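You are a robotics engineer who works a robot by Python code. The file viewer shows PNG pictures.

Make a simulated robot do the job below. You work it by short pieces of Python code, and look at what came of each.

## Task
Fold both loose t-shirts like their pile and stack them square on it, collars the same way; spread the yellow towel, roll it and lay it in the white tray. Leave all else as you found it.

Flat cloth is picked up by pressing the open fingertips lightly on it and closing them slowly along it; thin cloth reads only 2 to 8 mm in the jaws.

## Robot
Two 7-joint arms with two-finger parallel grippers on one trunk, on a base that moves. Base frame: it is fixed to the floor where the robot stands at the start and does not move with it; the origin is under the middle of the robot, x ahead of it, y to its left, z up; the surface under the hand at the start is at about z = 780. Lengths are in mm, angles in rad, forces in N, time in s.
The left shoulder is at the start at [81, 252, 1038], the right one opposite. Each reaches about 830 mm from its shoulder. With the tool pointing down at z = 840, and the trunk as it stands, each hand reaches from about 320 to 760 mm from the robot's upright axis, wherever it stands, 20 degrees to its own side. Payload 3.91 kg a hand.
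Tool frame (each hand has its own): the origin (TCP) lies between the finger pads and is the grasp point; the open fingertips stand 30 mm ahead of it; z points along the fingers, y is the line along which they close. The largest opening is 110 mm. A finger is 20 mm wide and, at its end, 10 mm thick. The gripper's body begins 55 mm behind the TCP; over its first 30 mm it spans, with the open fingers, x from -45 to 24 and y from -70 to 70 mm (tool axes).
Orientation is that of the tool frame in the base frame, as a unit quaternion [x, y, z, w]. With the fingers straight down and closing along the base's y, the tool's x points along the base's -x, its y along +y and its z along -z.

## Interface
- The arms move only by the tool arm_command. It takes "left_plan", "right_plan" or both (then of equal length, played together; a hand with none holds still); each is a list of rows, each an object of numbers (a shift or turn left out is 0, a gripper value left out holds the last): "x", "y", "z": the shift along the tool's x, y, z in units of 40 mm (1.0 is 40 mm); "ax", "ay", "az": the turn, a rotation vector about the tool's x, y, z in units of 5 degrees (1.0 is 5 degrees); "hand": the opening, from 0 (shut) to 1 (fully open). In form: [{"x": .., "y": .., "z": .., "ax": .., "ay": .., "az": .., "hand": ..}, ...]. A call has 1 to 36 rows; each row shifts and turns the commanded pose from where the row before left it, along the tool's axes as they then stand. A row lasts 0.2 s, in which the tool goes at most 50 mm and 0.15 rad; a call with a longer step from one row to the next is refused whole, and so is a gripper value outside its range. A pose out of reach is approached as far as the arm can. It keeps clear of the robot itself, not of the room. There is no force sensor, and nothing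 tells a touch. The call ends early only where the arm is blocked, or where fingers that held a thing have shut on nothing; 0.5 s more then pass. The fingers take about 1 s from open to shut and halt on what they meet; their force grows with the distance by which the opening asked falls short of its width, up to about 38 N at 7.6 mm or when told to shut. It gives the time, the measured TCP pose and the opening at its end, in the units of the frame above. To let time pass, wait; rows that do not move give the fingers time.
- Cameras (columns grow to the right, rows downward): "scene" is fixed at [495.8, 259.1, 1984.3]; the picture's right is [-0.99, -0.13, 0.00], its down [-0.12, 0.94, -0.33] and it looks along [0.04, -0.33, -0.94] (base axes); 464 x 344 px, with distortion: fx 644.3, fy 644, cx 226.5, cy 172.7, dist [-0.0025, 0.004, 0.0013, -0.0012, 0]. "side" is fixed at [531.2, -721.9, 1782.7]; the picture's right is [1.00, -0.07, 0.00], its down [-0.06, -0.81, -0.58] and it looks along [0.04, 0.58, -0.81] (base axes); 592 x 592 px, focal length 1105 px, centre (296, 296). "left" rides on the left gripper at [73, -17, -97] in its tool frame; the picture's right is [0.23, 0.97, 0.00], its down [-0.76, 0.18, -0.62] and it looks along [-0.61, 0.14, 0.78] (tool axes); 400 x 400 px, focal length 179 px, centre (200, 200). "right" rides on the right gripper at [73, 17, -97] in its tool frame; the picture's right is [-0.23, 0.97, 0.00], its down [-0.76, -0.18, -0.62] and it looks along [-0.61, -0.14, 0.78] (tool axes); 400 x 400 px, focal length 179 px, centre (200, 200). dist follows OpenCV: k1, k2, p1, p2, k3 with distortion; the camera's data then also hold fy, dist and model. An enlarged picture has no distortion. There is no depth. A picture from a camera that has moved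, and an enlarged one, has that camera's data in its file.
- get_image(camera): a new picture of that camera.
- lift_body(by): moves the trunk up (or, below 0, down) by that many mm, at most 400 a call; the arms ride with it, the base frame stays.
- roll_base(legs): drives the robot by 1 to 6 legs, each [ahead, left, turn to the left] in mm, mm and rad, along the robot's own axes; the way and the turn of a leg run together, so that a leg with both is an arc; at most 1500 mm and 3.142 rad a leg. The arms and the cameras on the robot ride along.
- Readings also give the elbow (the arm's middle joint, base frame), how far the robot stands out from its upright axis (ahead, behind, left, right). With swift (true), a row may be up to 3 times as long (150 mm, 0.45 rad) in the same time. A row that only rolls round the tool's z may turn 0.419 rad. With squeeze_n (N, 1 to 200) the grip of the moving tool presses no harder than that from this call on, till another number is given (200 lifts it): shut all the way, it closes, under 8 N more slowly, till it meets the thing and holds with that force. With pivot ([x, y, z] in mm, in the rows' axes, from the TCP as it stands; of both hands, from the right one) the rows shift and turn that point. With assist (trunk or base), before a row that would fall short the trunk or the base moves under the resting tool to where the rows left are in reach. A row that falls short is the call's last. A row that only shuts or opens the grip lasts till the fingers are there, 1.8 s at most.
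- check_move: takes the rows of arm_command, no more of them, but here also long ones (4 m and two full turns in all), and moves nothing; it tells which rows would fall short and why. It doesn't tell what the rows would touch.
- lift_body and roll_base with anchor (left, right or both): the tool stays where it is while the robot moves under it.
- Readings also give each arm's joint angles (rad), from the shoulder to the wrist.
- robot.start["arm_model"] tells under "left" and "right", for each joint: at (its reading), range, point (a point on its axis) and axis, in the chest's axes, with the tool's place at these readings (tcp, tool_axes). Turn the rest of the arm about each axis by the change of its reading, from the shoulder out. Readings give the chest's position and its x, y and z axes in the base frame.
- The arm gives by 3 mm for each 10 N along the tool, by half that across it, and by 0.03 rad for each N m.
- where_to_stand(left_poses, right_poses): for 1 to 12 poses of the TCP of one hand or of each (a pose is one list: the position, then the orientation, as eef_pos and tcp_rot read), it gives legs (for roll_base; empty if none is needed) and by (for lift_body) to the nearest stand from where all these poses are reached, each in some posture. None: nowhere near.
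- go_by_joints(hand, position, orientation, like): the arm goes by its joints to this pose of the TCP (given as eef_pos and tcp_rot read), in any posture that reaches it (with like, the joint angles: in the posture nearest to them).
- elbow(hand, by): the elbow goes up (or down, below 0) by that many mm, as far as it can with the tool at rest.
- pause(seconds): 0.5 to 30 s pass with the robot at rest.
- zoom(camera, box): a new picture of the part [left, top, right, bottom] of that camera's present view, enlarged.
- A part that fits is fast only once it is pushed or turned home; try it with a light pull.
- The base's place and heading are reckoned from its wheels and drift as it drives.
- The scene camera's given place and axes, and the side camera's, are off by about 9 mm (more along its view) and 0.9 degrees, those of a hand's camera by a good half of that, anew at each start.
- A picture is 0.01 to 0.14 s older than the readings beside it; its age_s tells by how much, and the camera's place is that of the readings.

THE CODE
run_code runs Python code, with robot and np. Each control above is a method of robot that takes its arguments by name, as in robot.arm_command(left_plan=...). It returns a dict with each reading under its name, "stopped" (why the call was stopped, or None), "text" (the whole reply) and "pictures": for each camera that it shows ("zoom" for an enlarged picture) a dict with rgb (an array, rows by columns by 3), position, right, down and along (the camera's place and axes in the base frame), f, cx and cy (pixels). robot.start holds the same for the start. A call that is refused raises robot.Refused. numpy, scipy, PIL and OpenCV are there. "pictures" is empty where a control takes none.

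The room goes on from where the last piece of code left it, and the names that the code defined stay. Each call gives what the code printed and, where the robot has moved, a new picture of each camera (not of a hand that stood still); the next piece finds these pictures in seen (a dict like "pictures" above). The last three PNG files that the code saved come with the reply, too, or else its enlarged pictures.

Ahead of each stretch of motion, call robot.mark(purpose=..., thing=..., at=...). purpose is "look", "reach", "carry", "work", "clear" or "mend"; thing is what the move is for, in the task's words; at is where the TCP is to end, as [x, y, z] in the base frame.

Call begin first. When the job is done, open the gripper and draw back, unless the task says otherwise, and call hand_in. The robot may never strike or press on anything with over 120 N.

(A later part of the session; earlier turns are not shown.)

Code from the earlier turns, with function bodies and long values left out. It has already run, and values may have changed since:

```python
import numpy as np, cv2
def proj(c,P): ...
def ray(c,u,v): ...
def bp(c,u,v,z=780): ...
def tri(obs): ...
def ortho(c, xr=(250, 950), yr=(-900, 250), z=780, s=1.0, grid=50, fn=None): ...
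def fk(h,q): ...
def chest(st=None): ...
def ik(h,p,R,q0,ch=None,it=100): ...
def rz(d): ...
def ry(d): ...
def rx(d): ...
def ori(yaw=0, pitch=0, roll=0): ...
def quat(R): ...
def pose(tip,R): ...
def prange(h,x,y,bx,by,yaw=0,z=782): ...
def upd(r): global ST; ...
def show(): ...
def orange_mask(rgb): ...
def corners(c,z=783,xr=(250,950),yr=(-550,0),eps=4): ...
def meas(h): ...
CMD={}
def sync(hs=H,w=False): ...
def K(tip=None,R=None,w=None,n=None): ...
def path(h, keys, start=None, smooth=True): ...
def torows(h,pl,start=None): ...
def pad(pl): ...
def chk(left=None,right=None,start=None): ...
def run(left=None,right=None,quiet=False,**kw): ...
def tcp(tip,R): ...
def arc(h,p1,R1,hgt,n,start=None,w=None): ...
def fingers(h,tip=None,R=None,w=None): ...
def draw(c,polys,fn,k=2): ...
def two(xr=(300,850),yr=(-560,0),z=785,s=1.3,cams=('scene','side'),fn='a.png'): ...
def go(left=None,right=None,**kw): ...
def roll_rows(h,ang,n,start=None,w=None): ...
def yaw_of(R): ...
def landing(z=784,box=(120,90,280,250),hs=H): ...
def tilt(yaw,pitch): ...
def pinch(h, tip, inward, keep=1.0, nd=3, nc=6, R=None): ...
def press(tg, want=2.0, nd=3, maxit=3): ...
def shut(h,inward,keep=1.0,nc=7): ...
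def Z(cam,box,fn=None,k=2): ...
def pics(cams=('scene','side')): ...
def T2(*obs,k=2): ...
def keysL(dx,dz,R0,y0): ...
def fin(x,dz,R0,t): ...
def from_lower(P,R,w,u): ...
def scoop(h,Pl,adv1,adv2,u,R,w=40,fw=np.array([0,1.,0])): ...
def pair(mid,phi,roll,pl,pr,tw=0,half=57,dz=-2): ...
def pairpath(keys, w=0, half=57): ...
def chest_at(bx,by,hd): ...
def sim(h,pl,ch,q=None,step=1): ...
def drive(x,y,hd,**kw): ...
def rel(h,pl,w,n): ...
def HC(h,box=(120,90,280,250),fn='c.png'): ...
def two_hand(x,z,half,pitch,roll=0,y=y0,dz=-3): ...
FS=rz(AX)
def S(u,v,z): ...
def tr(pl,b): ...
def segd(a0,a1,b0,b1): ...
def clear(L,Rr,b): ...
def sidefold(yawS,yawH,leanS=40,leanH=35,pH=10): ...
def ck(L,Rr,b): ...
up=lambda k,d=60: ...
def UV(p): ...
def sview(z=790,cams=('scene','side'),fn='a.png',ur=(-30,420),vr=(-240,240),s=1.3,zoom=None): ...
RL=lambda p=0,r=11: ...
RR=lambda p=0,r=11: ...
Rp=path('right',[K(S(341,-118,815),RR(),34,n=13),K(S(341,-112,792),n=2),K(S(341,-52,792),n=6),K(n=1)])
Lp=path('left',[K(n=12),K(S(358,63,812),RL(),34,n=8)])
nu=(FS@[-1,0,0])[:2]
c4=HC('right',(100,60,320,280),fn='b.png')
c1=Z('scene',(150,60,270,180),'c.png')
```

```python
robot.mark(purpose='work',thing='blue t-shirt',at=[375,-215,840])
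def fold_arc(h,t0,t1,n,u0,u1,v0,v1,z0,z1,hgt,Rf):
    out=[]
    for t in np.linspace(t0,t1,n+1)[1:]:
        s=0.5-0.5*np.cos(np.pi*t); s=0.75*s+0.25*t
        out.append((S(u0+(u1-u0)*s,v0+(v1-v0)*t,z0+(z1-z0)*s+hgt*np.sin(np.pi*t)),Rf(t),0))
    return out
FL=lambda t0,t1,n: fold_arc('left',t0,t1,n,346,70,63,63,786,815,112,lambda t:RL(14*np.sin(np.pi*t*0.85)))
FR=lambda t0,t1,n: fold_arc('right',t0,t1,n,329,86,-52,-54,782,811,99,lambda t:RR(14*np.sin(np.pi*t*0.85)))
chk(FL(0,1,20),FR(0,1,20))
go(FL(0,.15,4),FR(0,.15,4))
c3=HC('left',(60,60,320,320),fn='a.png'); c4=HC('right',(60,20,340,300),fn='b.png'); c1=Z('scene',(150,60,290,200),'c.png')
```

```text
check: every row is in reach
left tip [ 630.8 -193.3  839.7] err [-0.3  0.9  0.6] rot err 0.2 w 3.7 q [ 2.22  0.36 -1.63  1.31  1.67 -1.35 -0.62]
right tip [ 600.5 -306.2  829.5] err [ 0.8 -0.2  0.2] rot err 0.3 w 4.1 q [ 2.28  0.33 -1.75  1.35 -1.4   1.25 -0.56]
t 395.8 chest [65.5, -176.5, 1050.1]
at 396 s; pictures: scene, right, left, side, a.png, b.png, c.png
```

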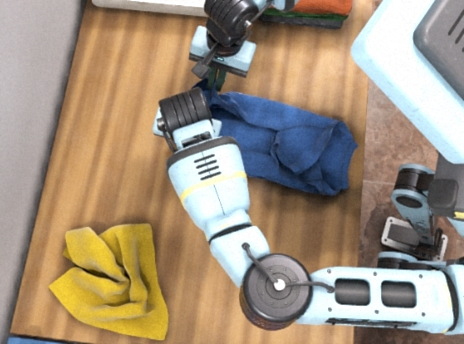

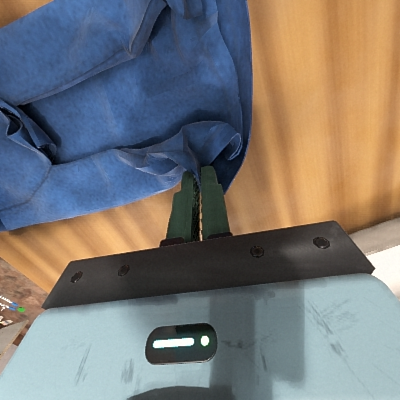

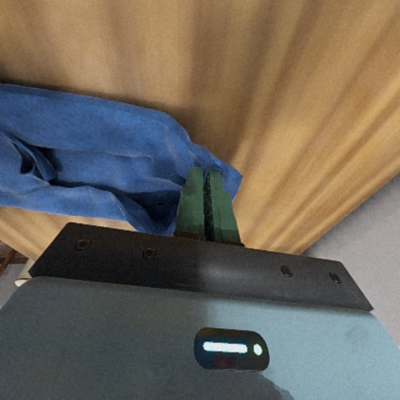

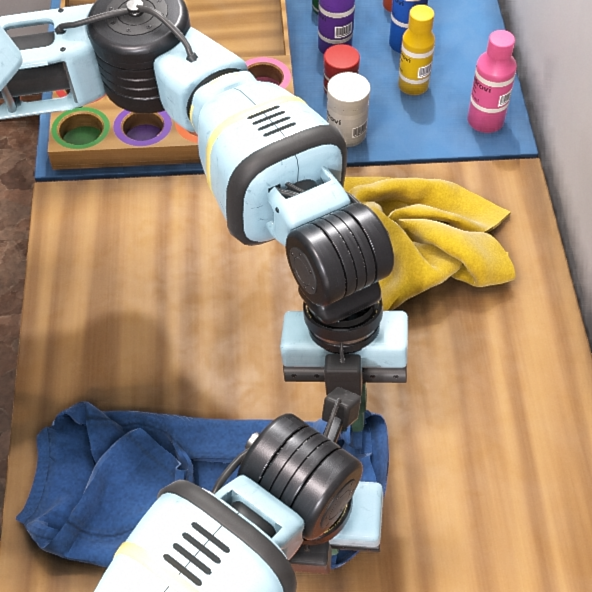

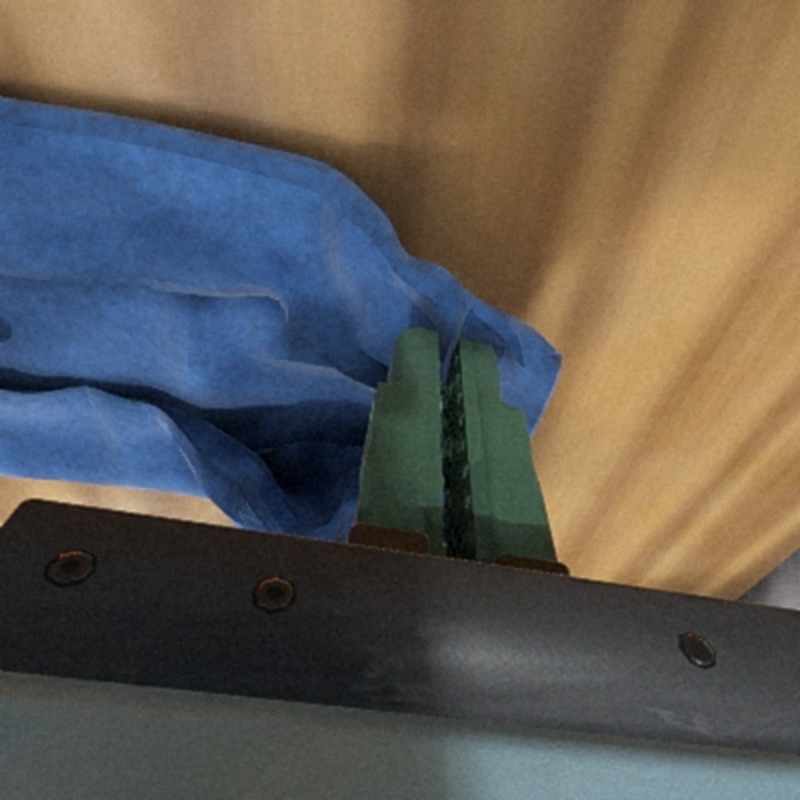

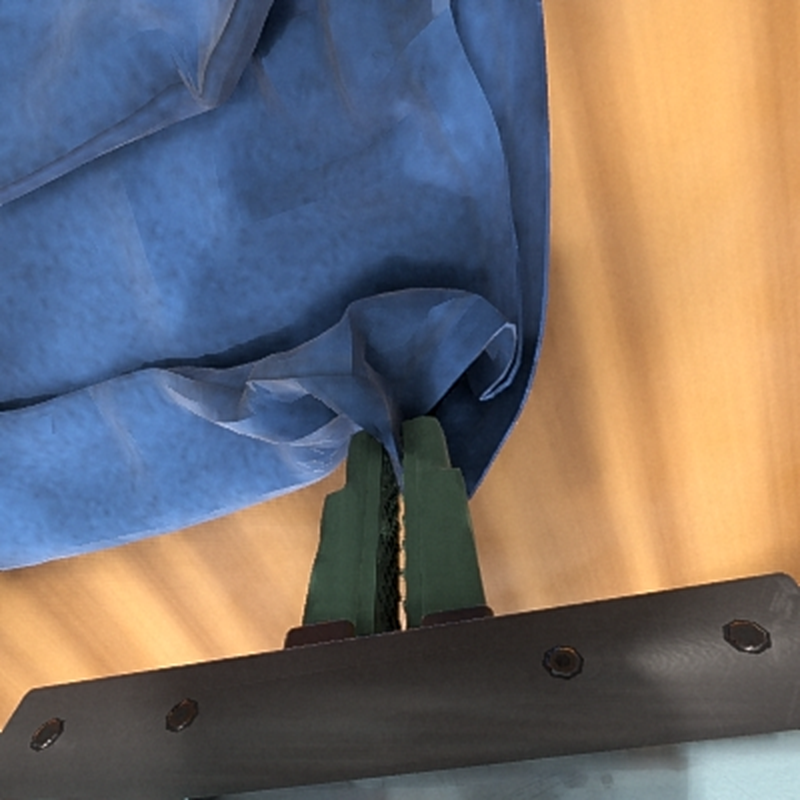

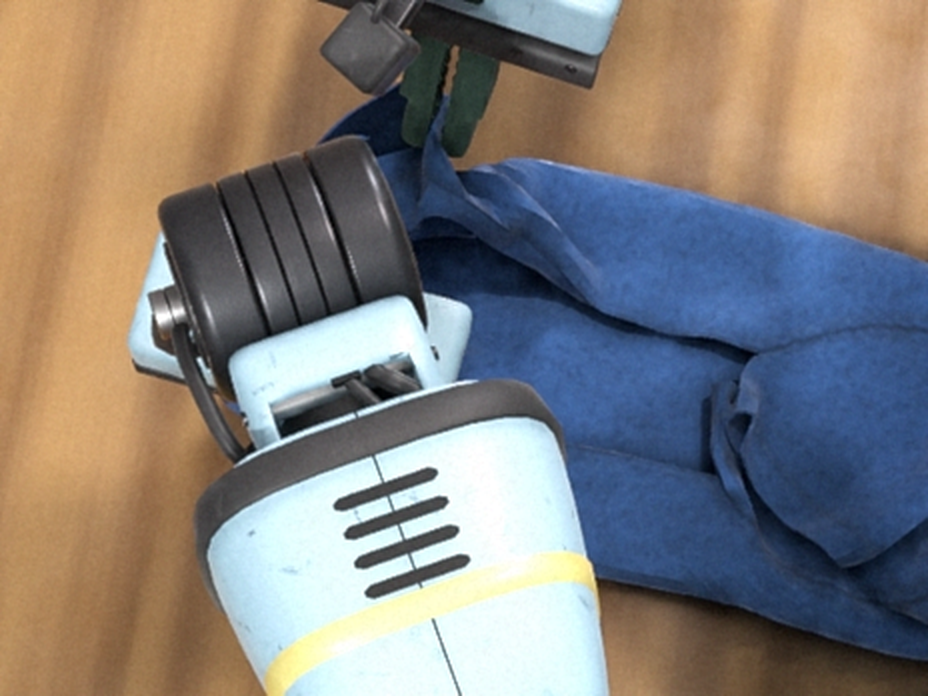

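```python
go(FL(.15,1,17),FR(.15,1,17))
c3=HC('left',(40,20,360,340),fn='c.png'); c4=HC('right',(40,0,360,320),fn='b.png')
sview(795,cams=('scene','side','left','right'),s=1.8,ur=(-30,260),vr=(-150,150))
```

```text
left tip [ 379.7 -156.   815.4] err [0.1 0.1 0.4] rot err 0.2 w 3.7 q [ 2.28  0.6  -1.72  2.35  1.44 -1.28  0.22]
right tip [ 378.  -274.5  811.3] err [ 0.1 -0.3  0.3] rot err 0.2 w 4.1 q [ 2.4   0.51 -1.85  2.27 -1.66  1.15  0.21]
t 400.3 chest [65.5, -177.0, 1048.4]
at 400 s; pictures: scene, right, left, side, c.png, b.png, a.png
```

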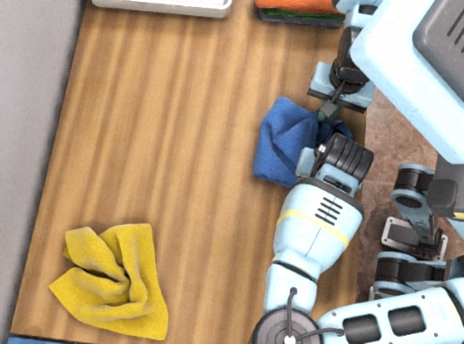

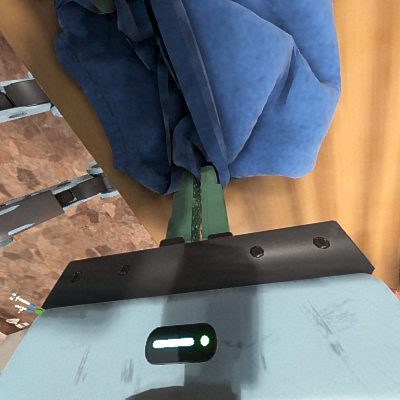

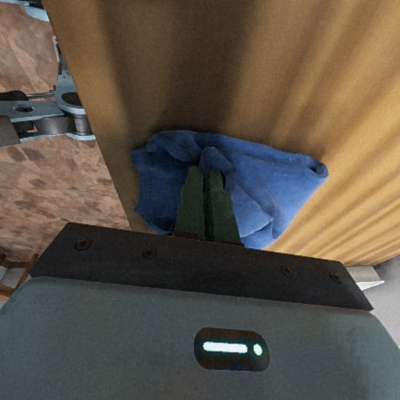

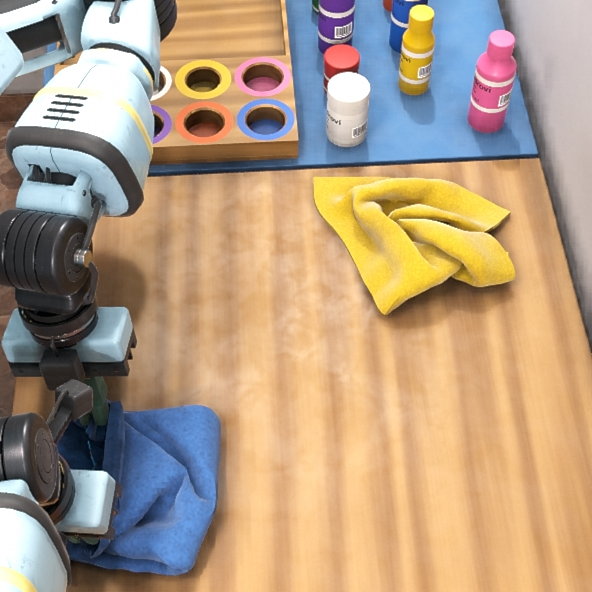

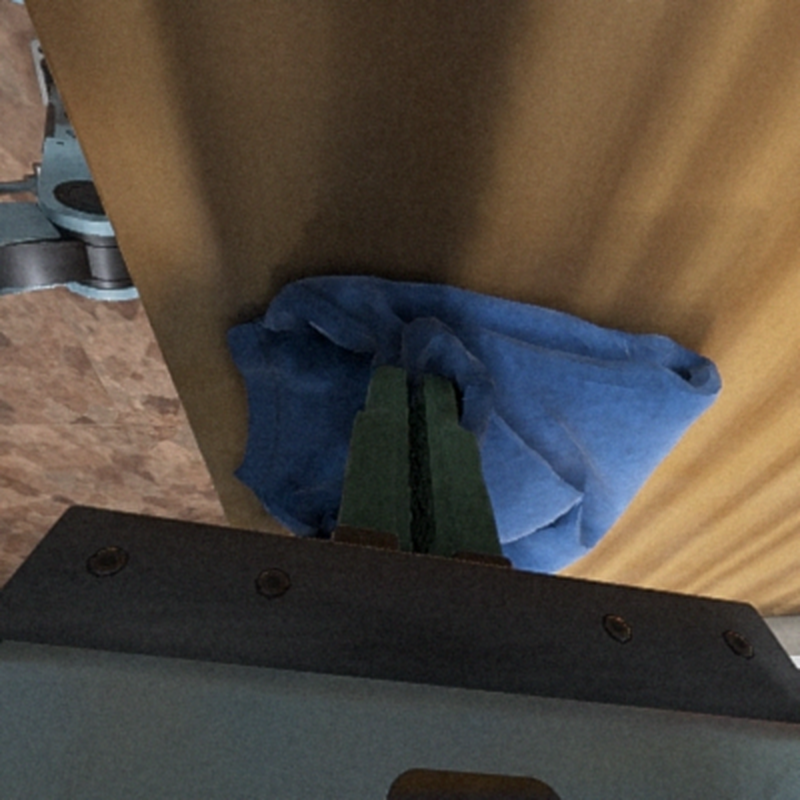

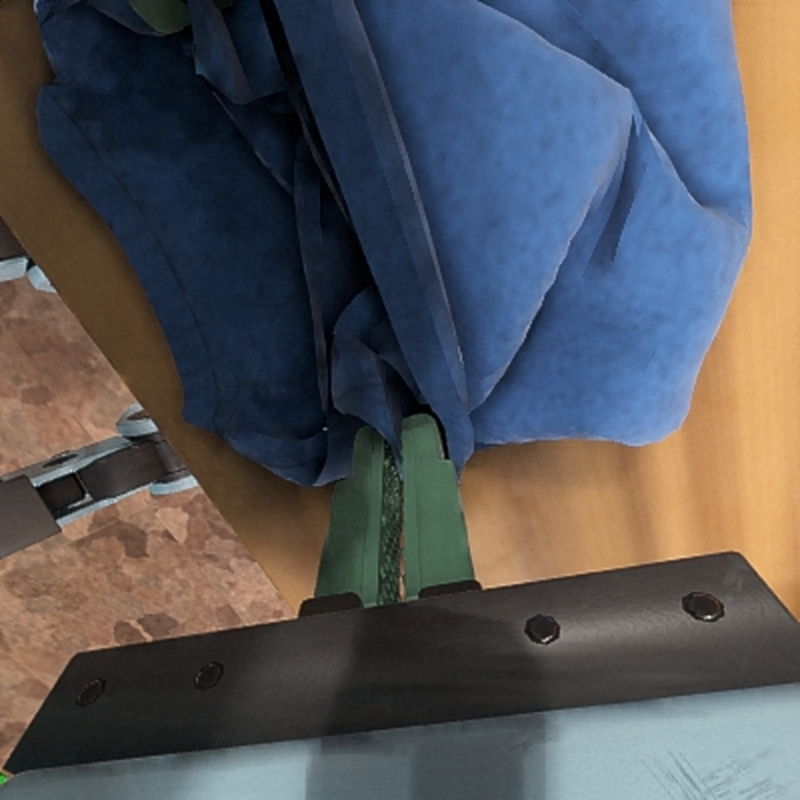

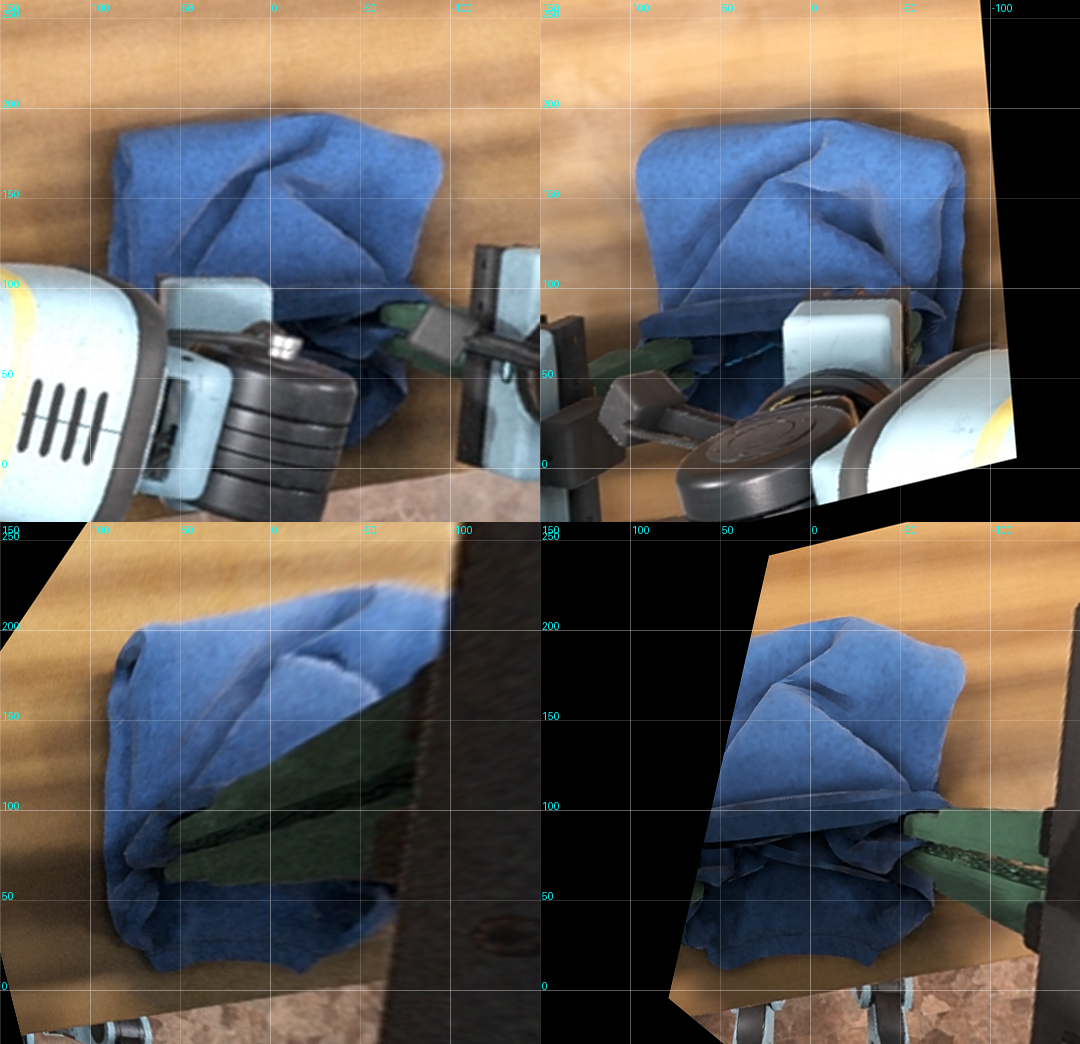

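```python
c1=Z('scene',(245,85,365,195),'a.png'); c2=Z('side',(50,390,240,580),'b.png'); c4=HC('right',(80,0,300,220),fn='c.png')
```

```text
at 400 s; pictures: a.png, b.png, c.png
```

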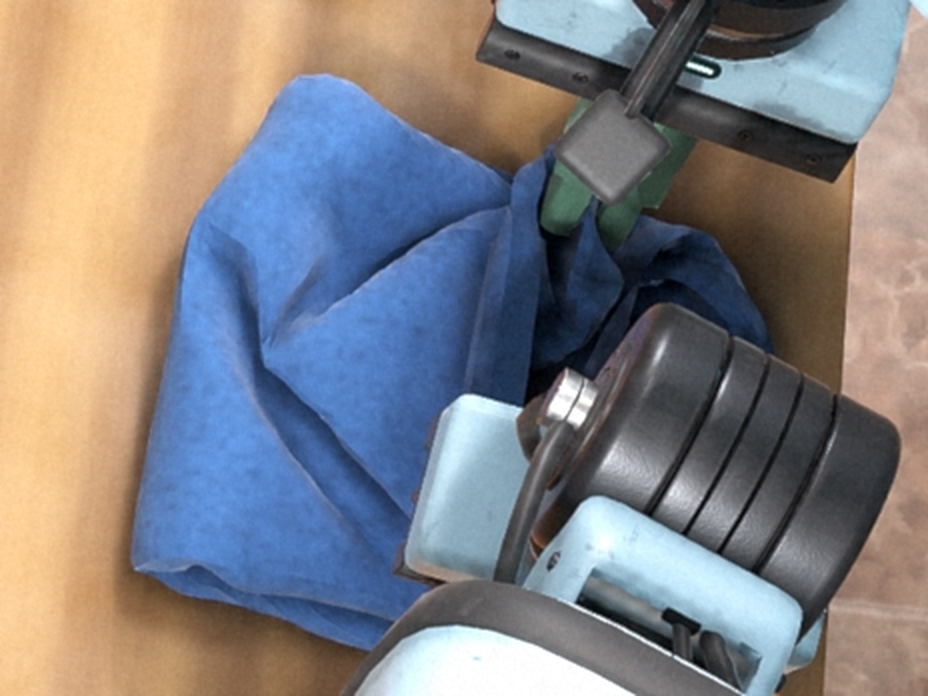

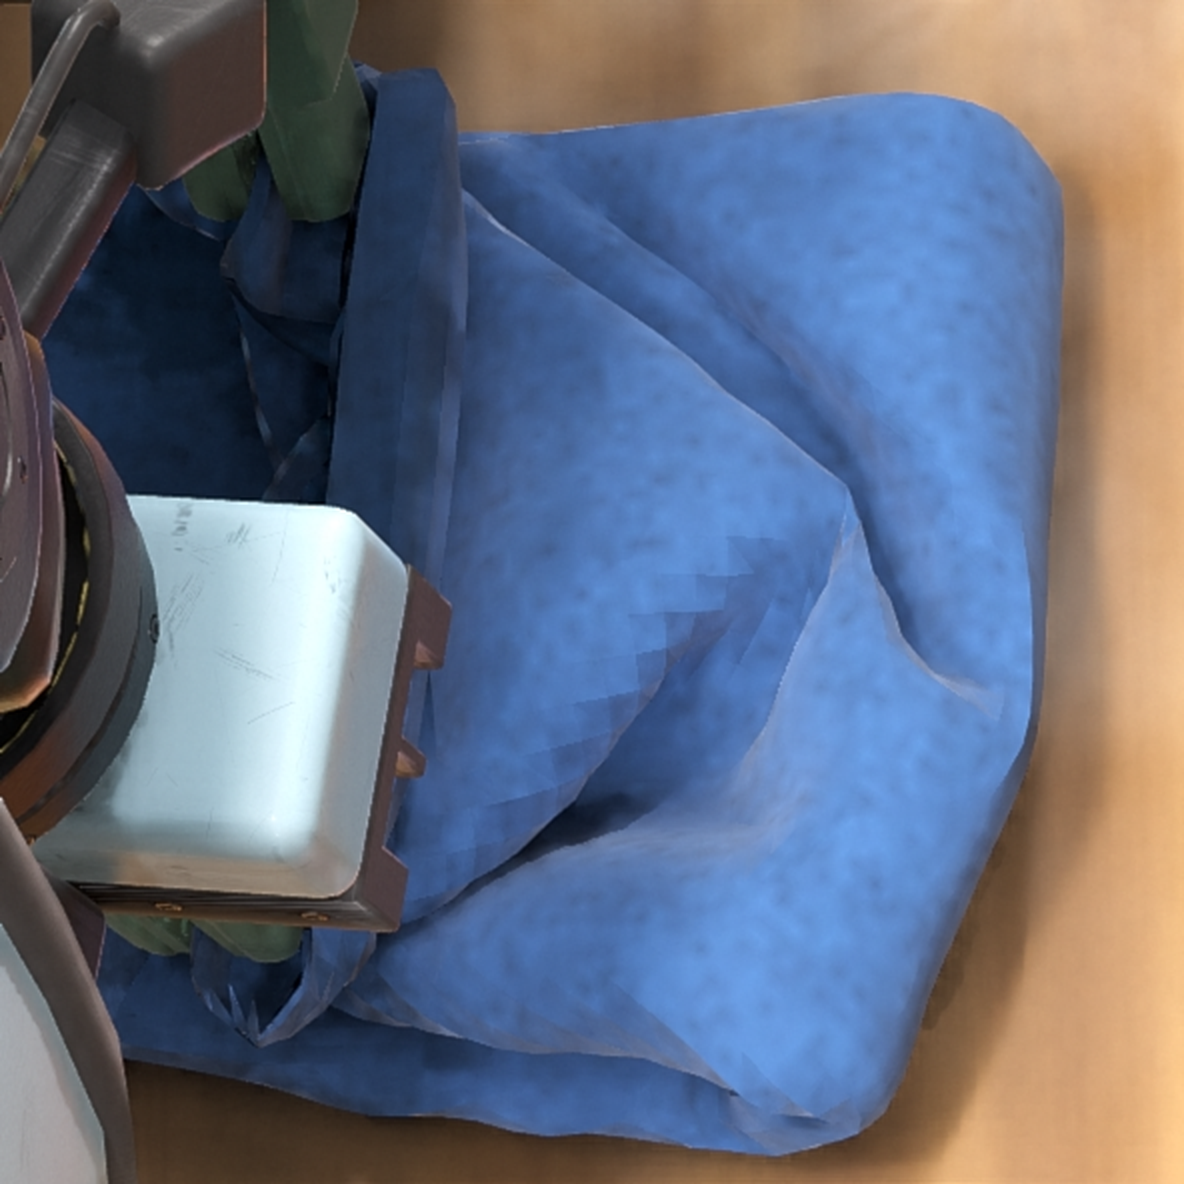

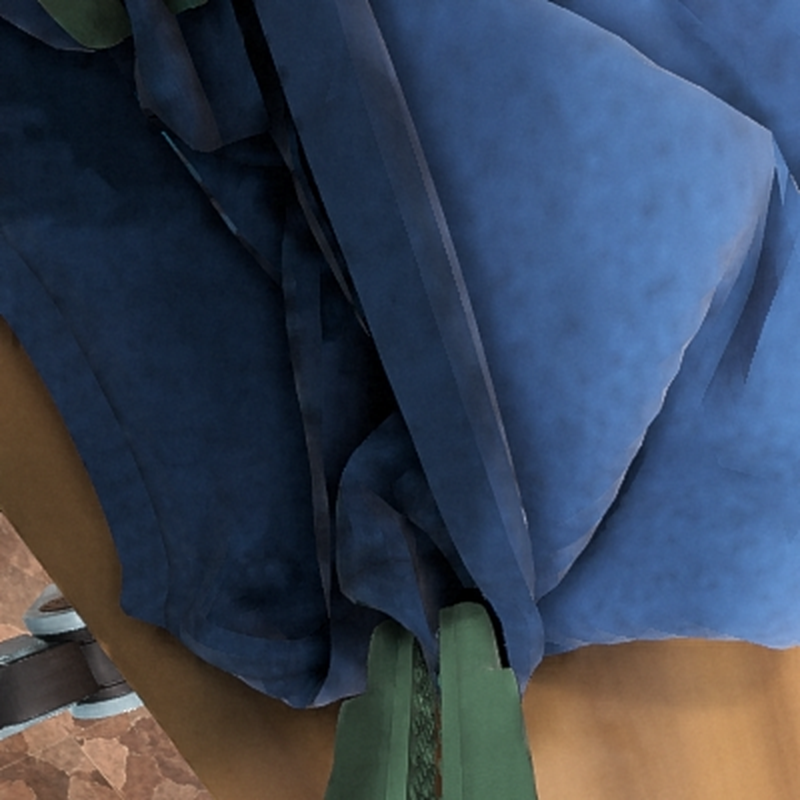

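```python
Lp=path('left',[K(S(64,63,801),RL(6),n=3),K(S(57,63,801),w=16,n=3),K(S(52,63,822),RL(2),w=18,n=2),K(S(60,66,862),RL(0),w=14,n=2),K(S(150,62,872),RL(0,13),w=0,n=5)])
Rp=path('right',[K(S(80,-54,798),RR(6),n=3),K(S(73,-54,798),w=16,n=3),K(S(68,-54,820),RR(2),w=18,n=2),K(S(76,-58,860),RR(0),w=14,n=2),K(S(150,-54,869),RR(0,13),w=0,n=5)])
go(Lp,Rp)
sview(797,cams=('scene','side','left','right'),s=1.8,ur=(-30,260),vr=(-150,150))
c1=Z('scene',(245,85,365,195),'b.png'); c4=HC('right',(0,0,280,280),fn='c.png')
```

```text
left tip [ 458.6 -169.3  872.7] err [-0.  -0.2  0.7] rot err 0.2 w 0.0 q [ 2.33  0.6  -1.61  2.    1.75 -1.34 -0.17]
right tip [ 442.5 -284.2  869.6] err [ 1.2 -0.3  0.6] rot err 0.3 w 0.0 q [ 2.41  0.54 -1.72  1.97 -1.34  1.25 -0.17]
t 404.2 chest [65.7, -176.7, 1049.2]
at 404 s; pictures: scene, right, left, side, a.png, b.png, c.png
```

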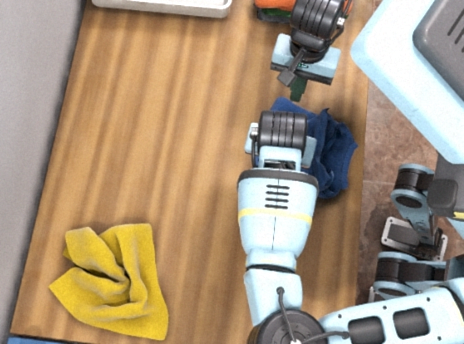

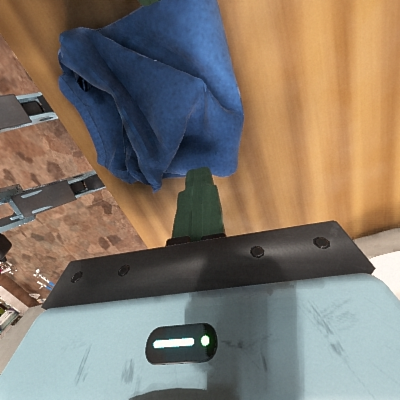

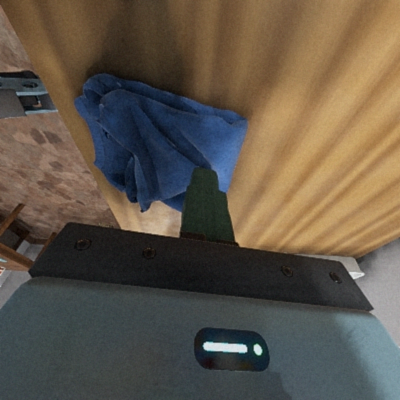

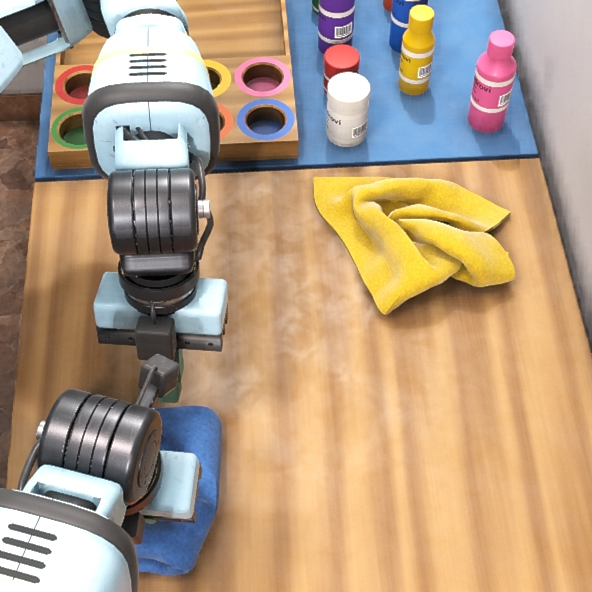

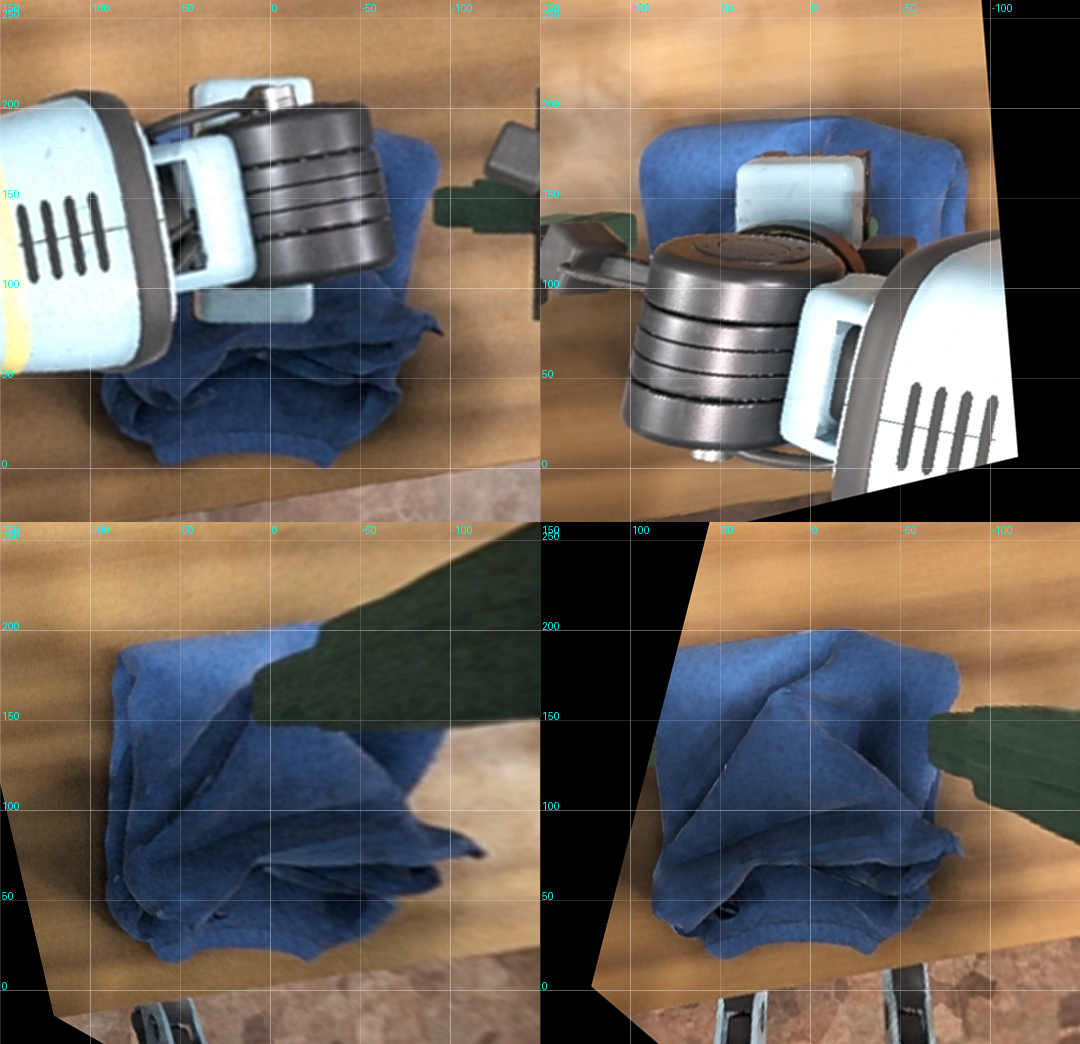

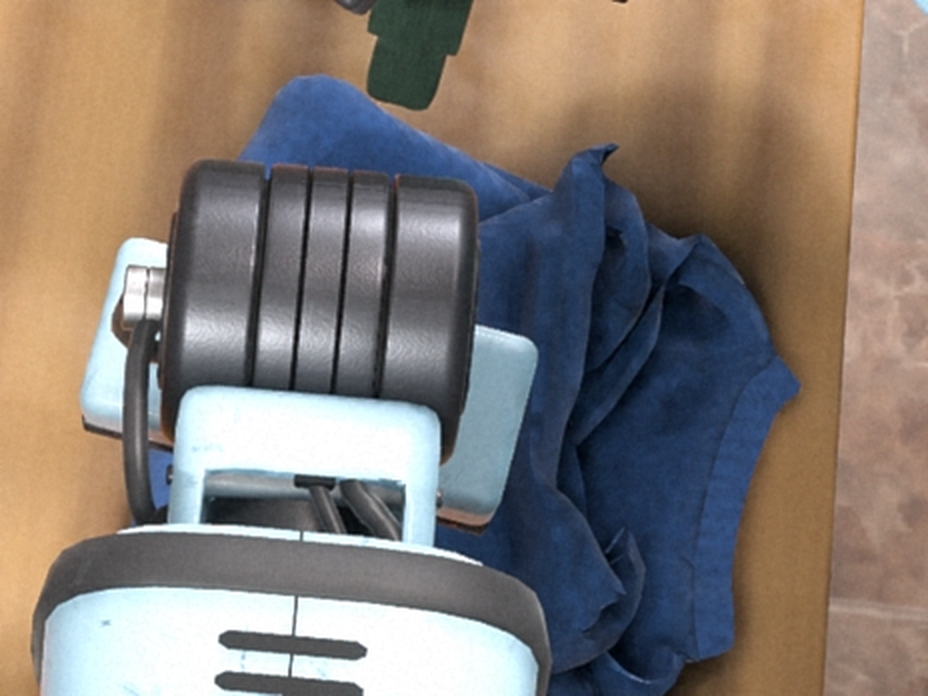

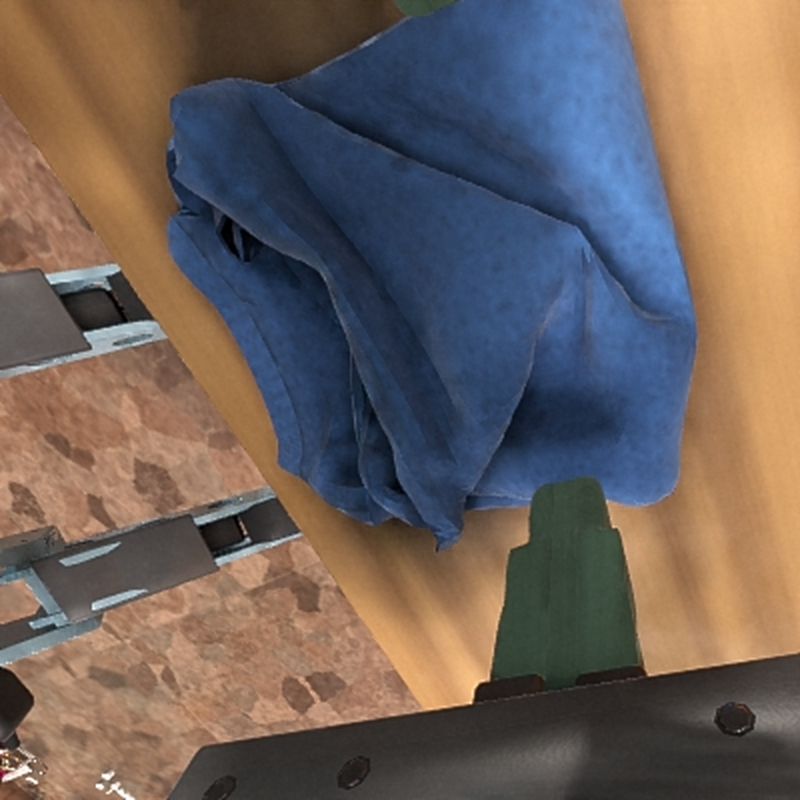

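```python
robot.mark(purpose='work',thing='blue t-shirt',at=[415,-225,820])
run(path('left',[K(S(168,36,828),RL(-5,21),0,n=4),K(S(168,36,800),n=2)]),path('right',[K(S(165,-40,825),RR(-5,21),0,n=4),K(S(165,-40,797),n=2)]),quiet=True)
press({'left':S(168,36,789),'right':S(165,-40,785)},want=1.2,nd=2,maxit=3)
pl0=CMD['left'][0]; pr0=CMD['right'][0]; d=FS@[-52,0,5.0]
go(path('left',[K(pl0+d,w=104,n=12),K(n=1)],smooth=False),path('right',[K(pr0+d,w=104,n=12),K(n=1)],smooth=False))
c1=Z('scene',(245,85,365,195),'b.png'); c4=HC('right',(0,0,340,340),fn='c.png'); c3=HC('left',(20,40,340,360),fn='a.png')
```

```text
held back {'left': np.float64(3.0), 'right': np.float64(2.2)} {'left': np.float64(792.0), 'right': np.float64(787.2)}
left tip [ 422.  -189.2  795.8] err [0.9 0.5 1.8] rot err 0.4 w 104.0 q [ 2.13  0.61 -1.67  2.06  1.64 -1.13 -0.17]
right tip [ 407.9 -265.4  791.5] err [ 1.1 -1.   1.5] rot err 0.3 w 104.0 q [ 2.22  0.59 -1.77  2.06 -1.47  1.04 -0.17]
t 409.9 chest [65.3, -176.7, 1050.1]
at 411 s; pictures: scene, right, left, side, b.png, c.png, a.png
```

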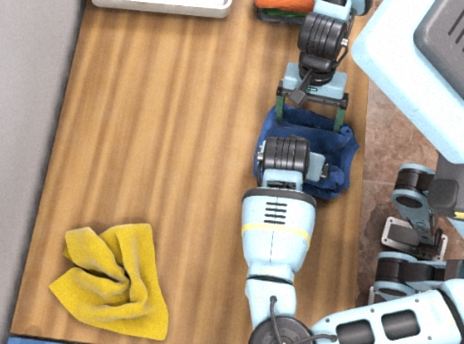

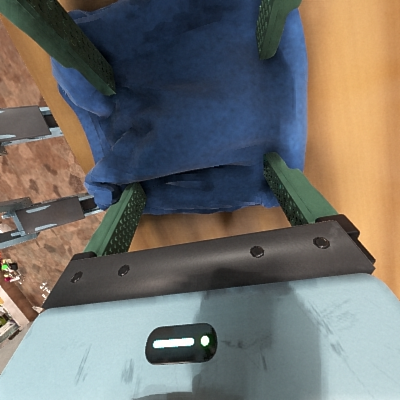

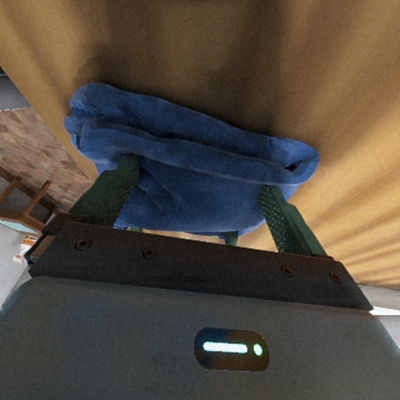

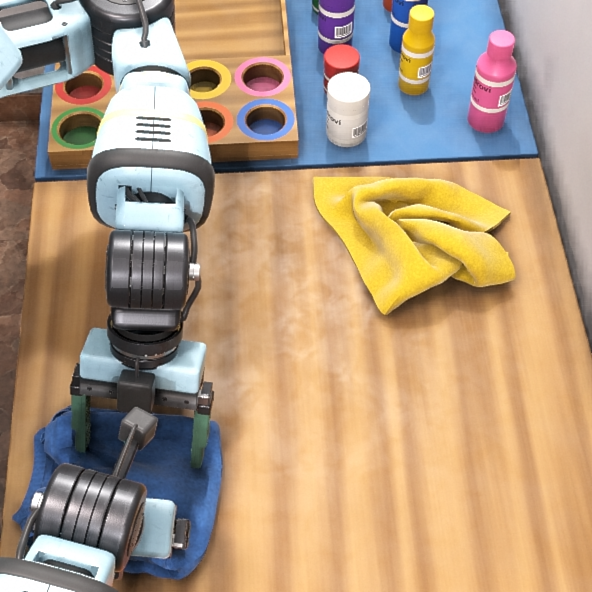

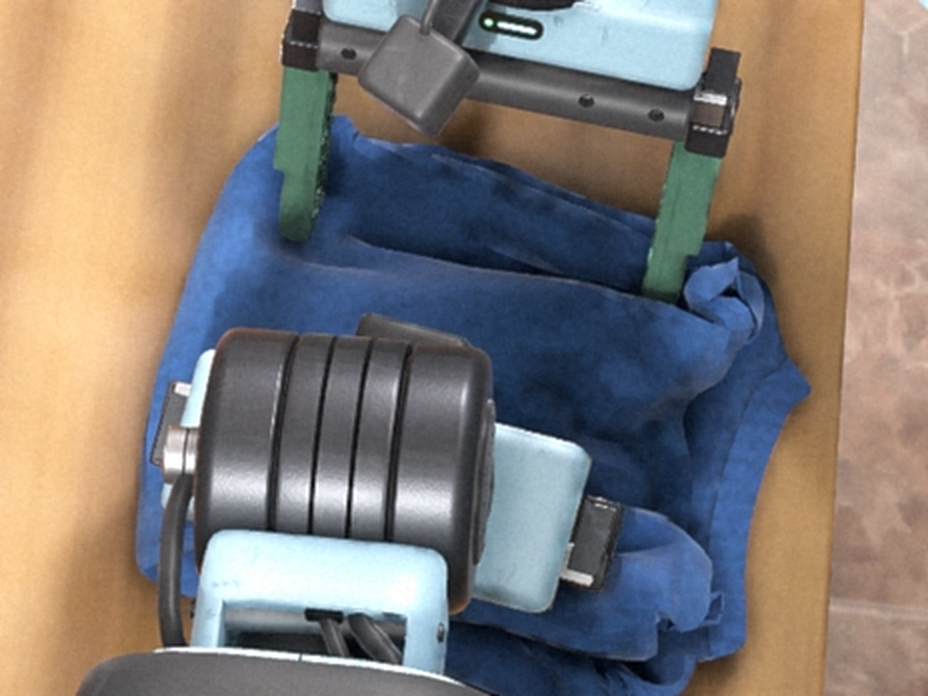

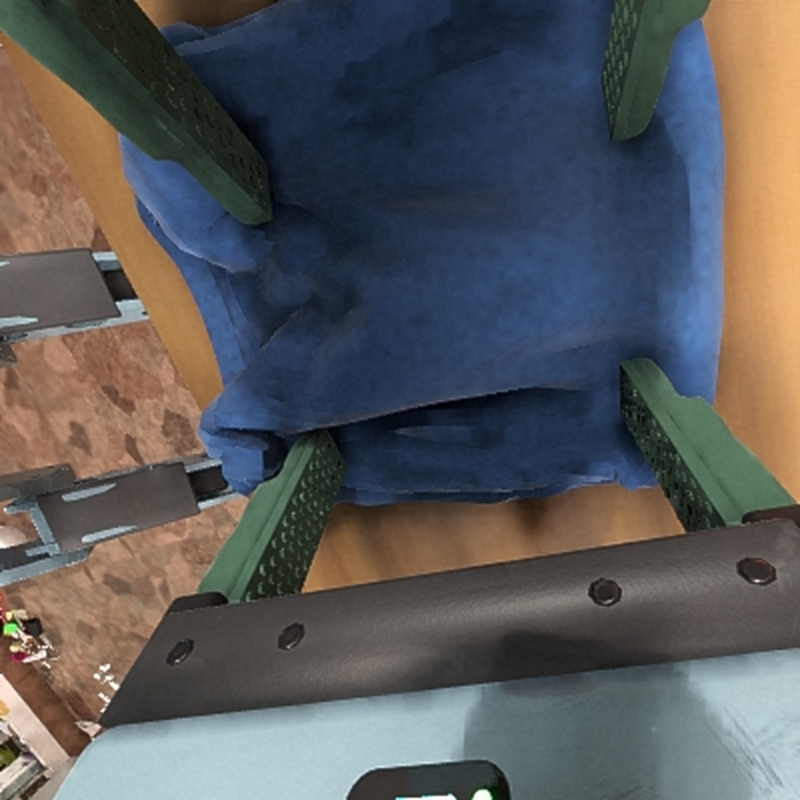

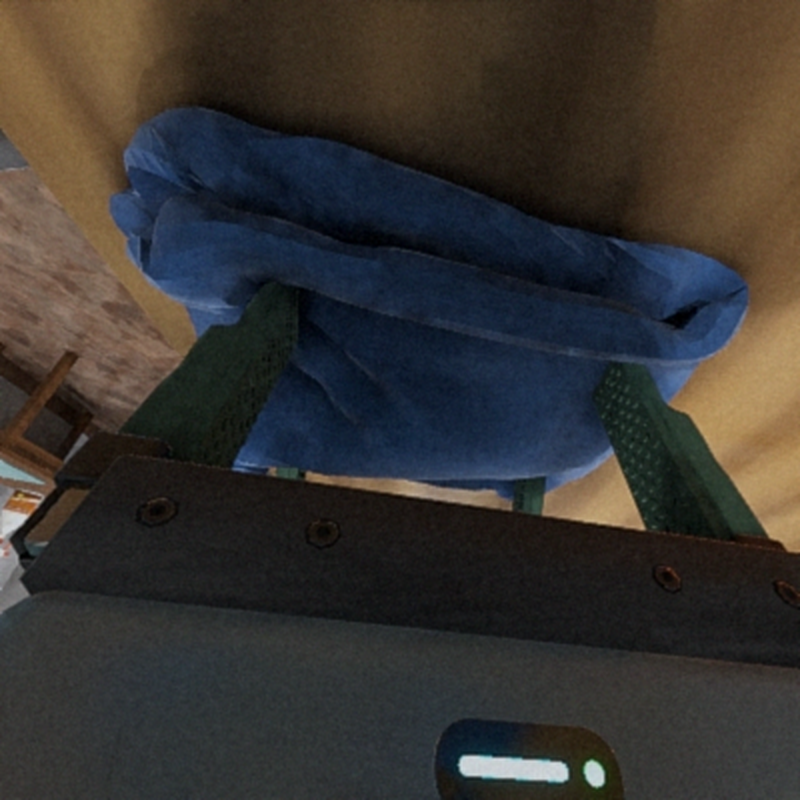

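```python
robot.mark(purpose='reach',thing='blue t-shirt',at=[510,-240,825])
pl0=CMD['left'][0]; pr0=CMD['right'][0]
Lp=path('left',[K(pl0+FS@[0,8,45],n=3),K(S(190,58,862),RL(-22,14),60,n=5),K(S(245,60,838),RL(-38,11),42,n=4)])
Rp=path('right',[K(pr0+FS@[0,-8,45],n=3),K(S(190,-54,858),RR(-22,14),60,n=5),K(S(245,-54,834),RR(-38,11),42,n=4)])
go(Lp,Rp)
sview(797,cams=('scene','side','left','right'),s=1.8,ur=(-30,260),vr=(-150,150))
c1=Z('scene',(245,85,365,205),'b.png'); c2=Z('side',(10,385,240,592),'c.png')
```

```text
left tip [ 551.  -185.1  838.4] err [-1.2  0.3  0.4] rot err 0.2 w 42.2 q [ 2.12  0.09 -1.6   0.71  2.12 -1.95 -0.92]
right tip [ 535.8 -299.5  834.4] err [ 0.6 -1.4  0.4] rot err 0.2 w 41.8 q [ 2.14  0.03 -1.71  0.64 -0.94  1.93 -0.96]
t 413.8 chest [65.3, -176.8, 1050.4]
at 414 s; pictures: scene, right, left, side, a.png, b.png, c.png
```

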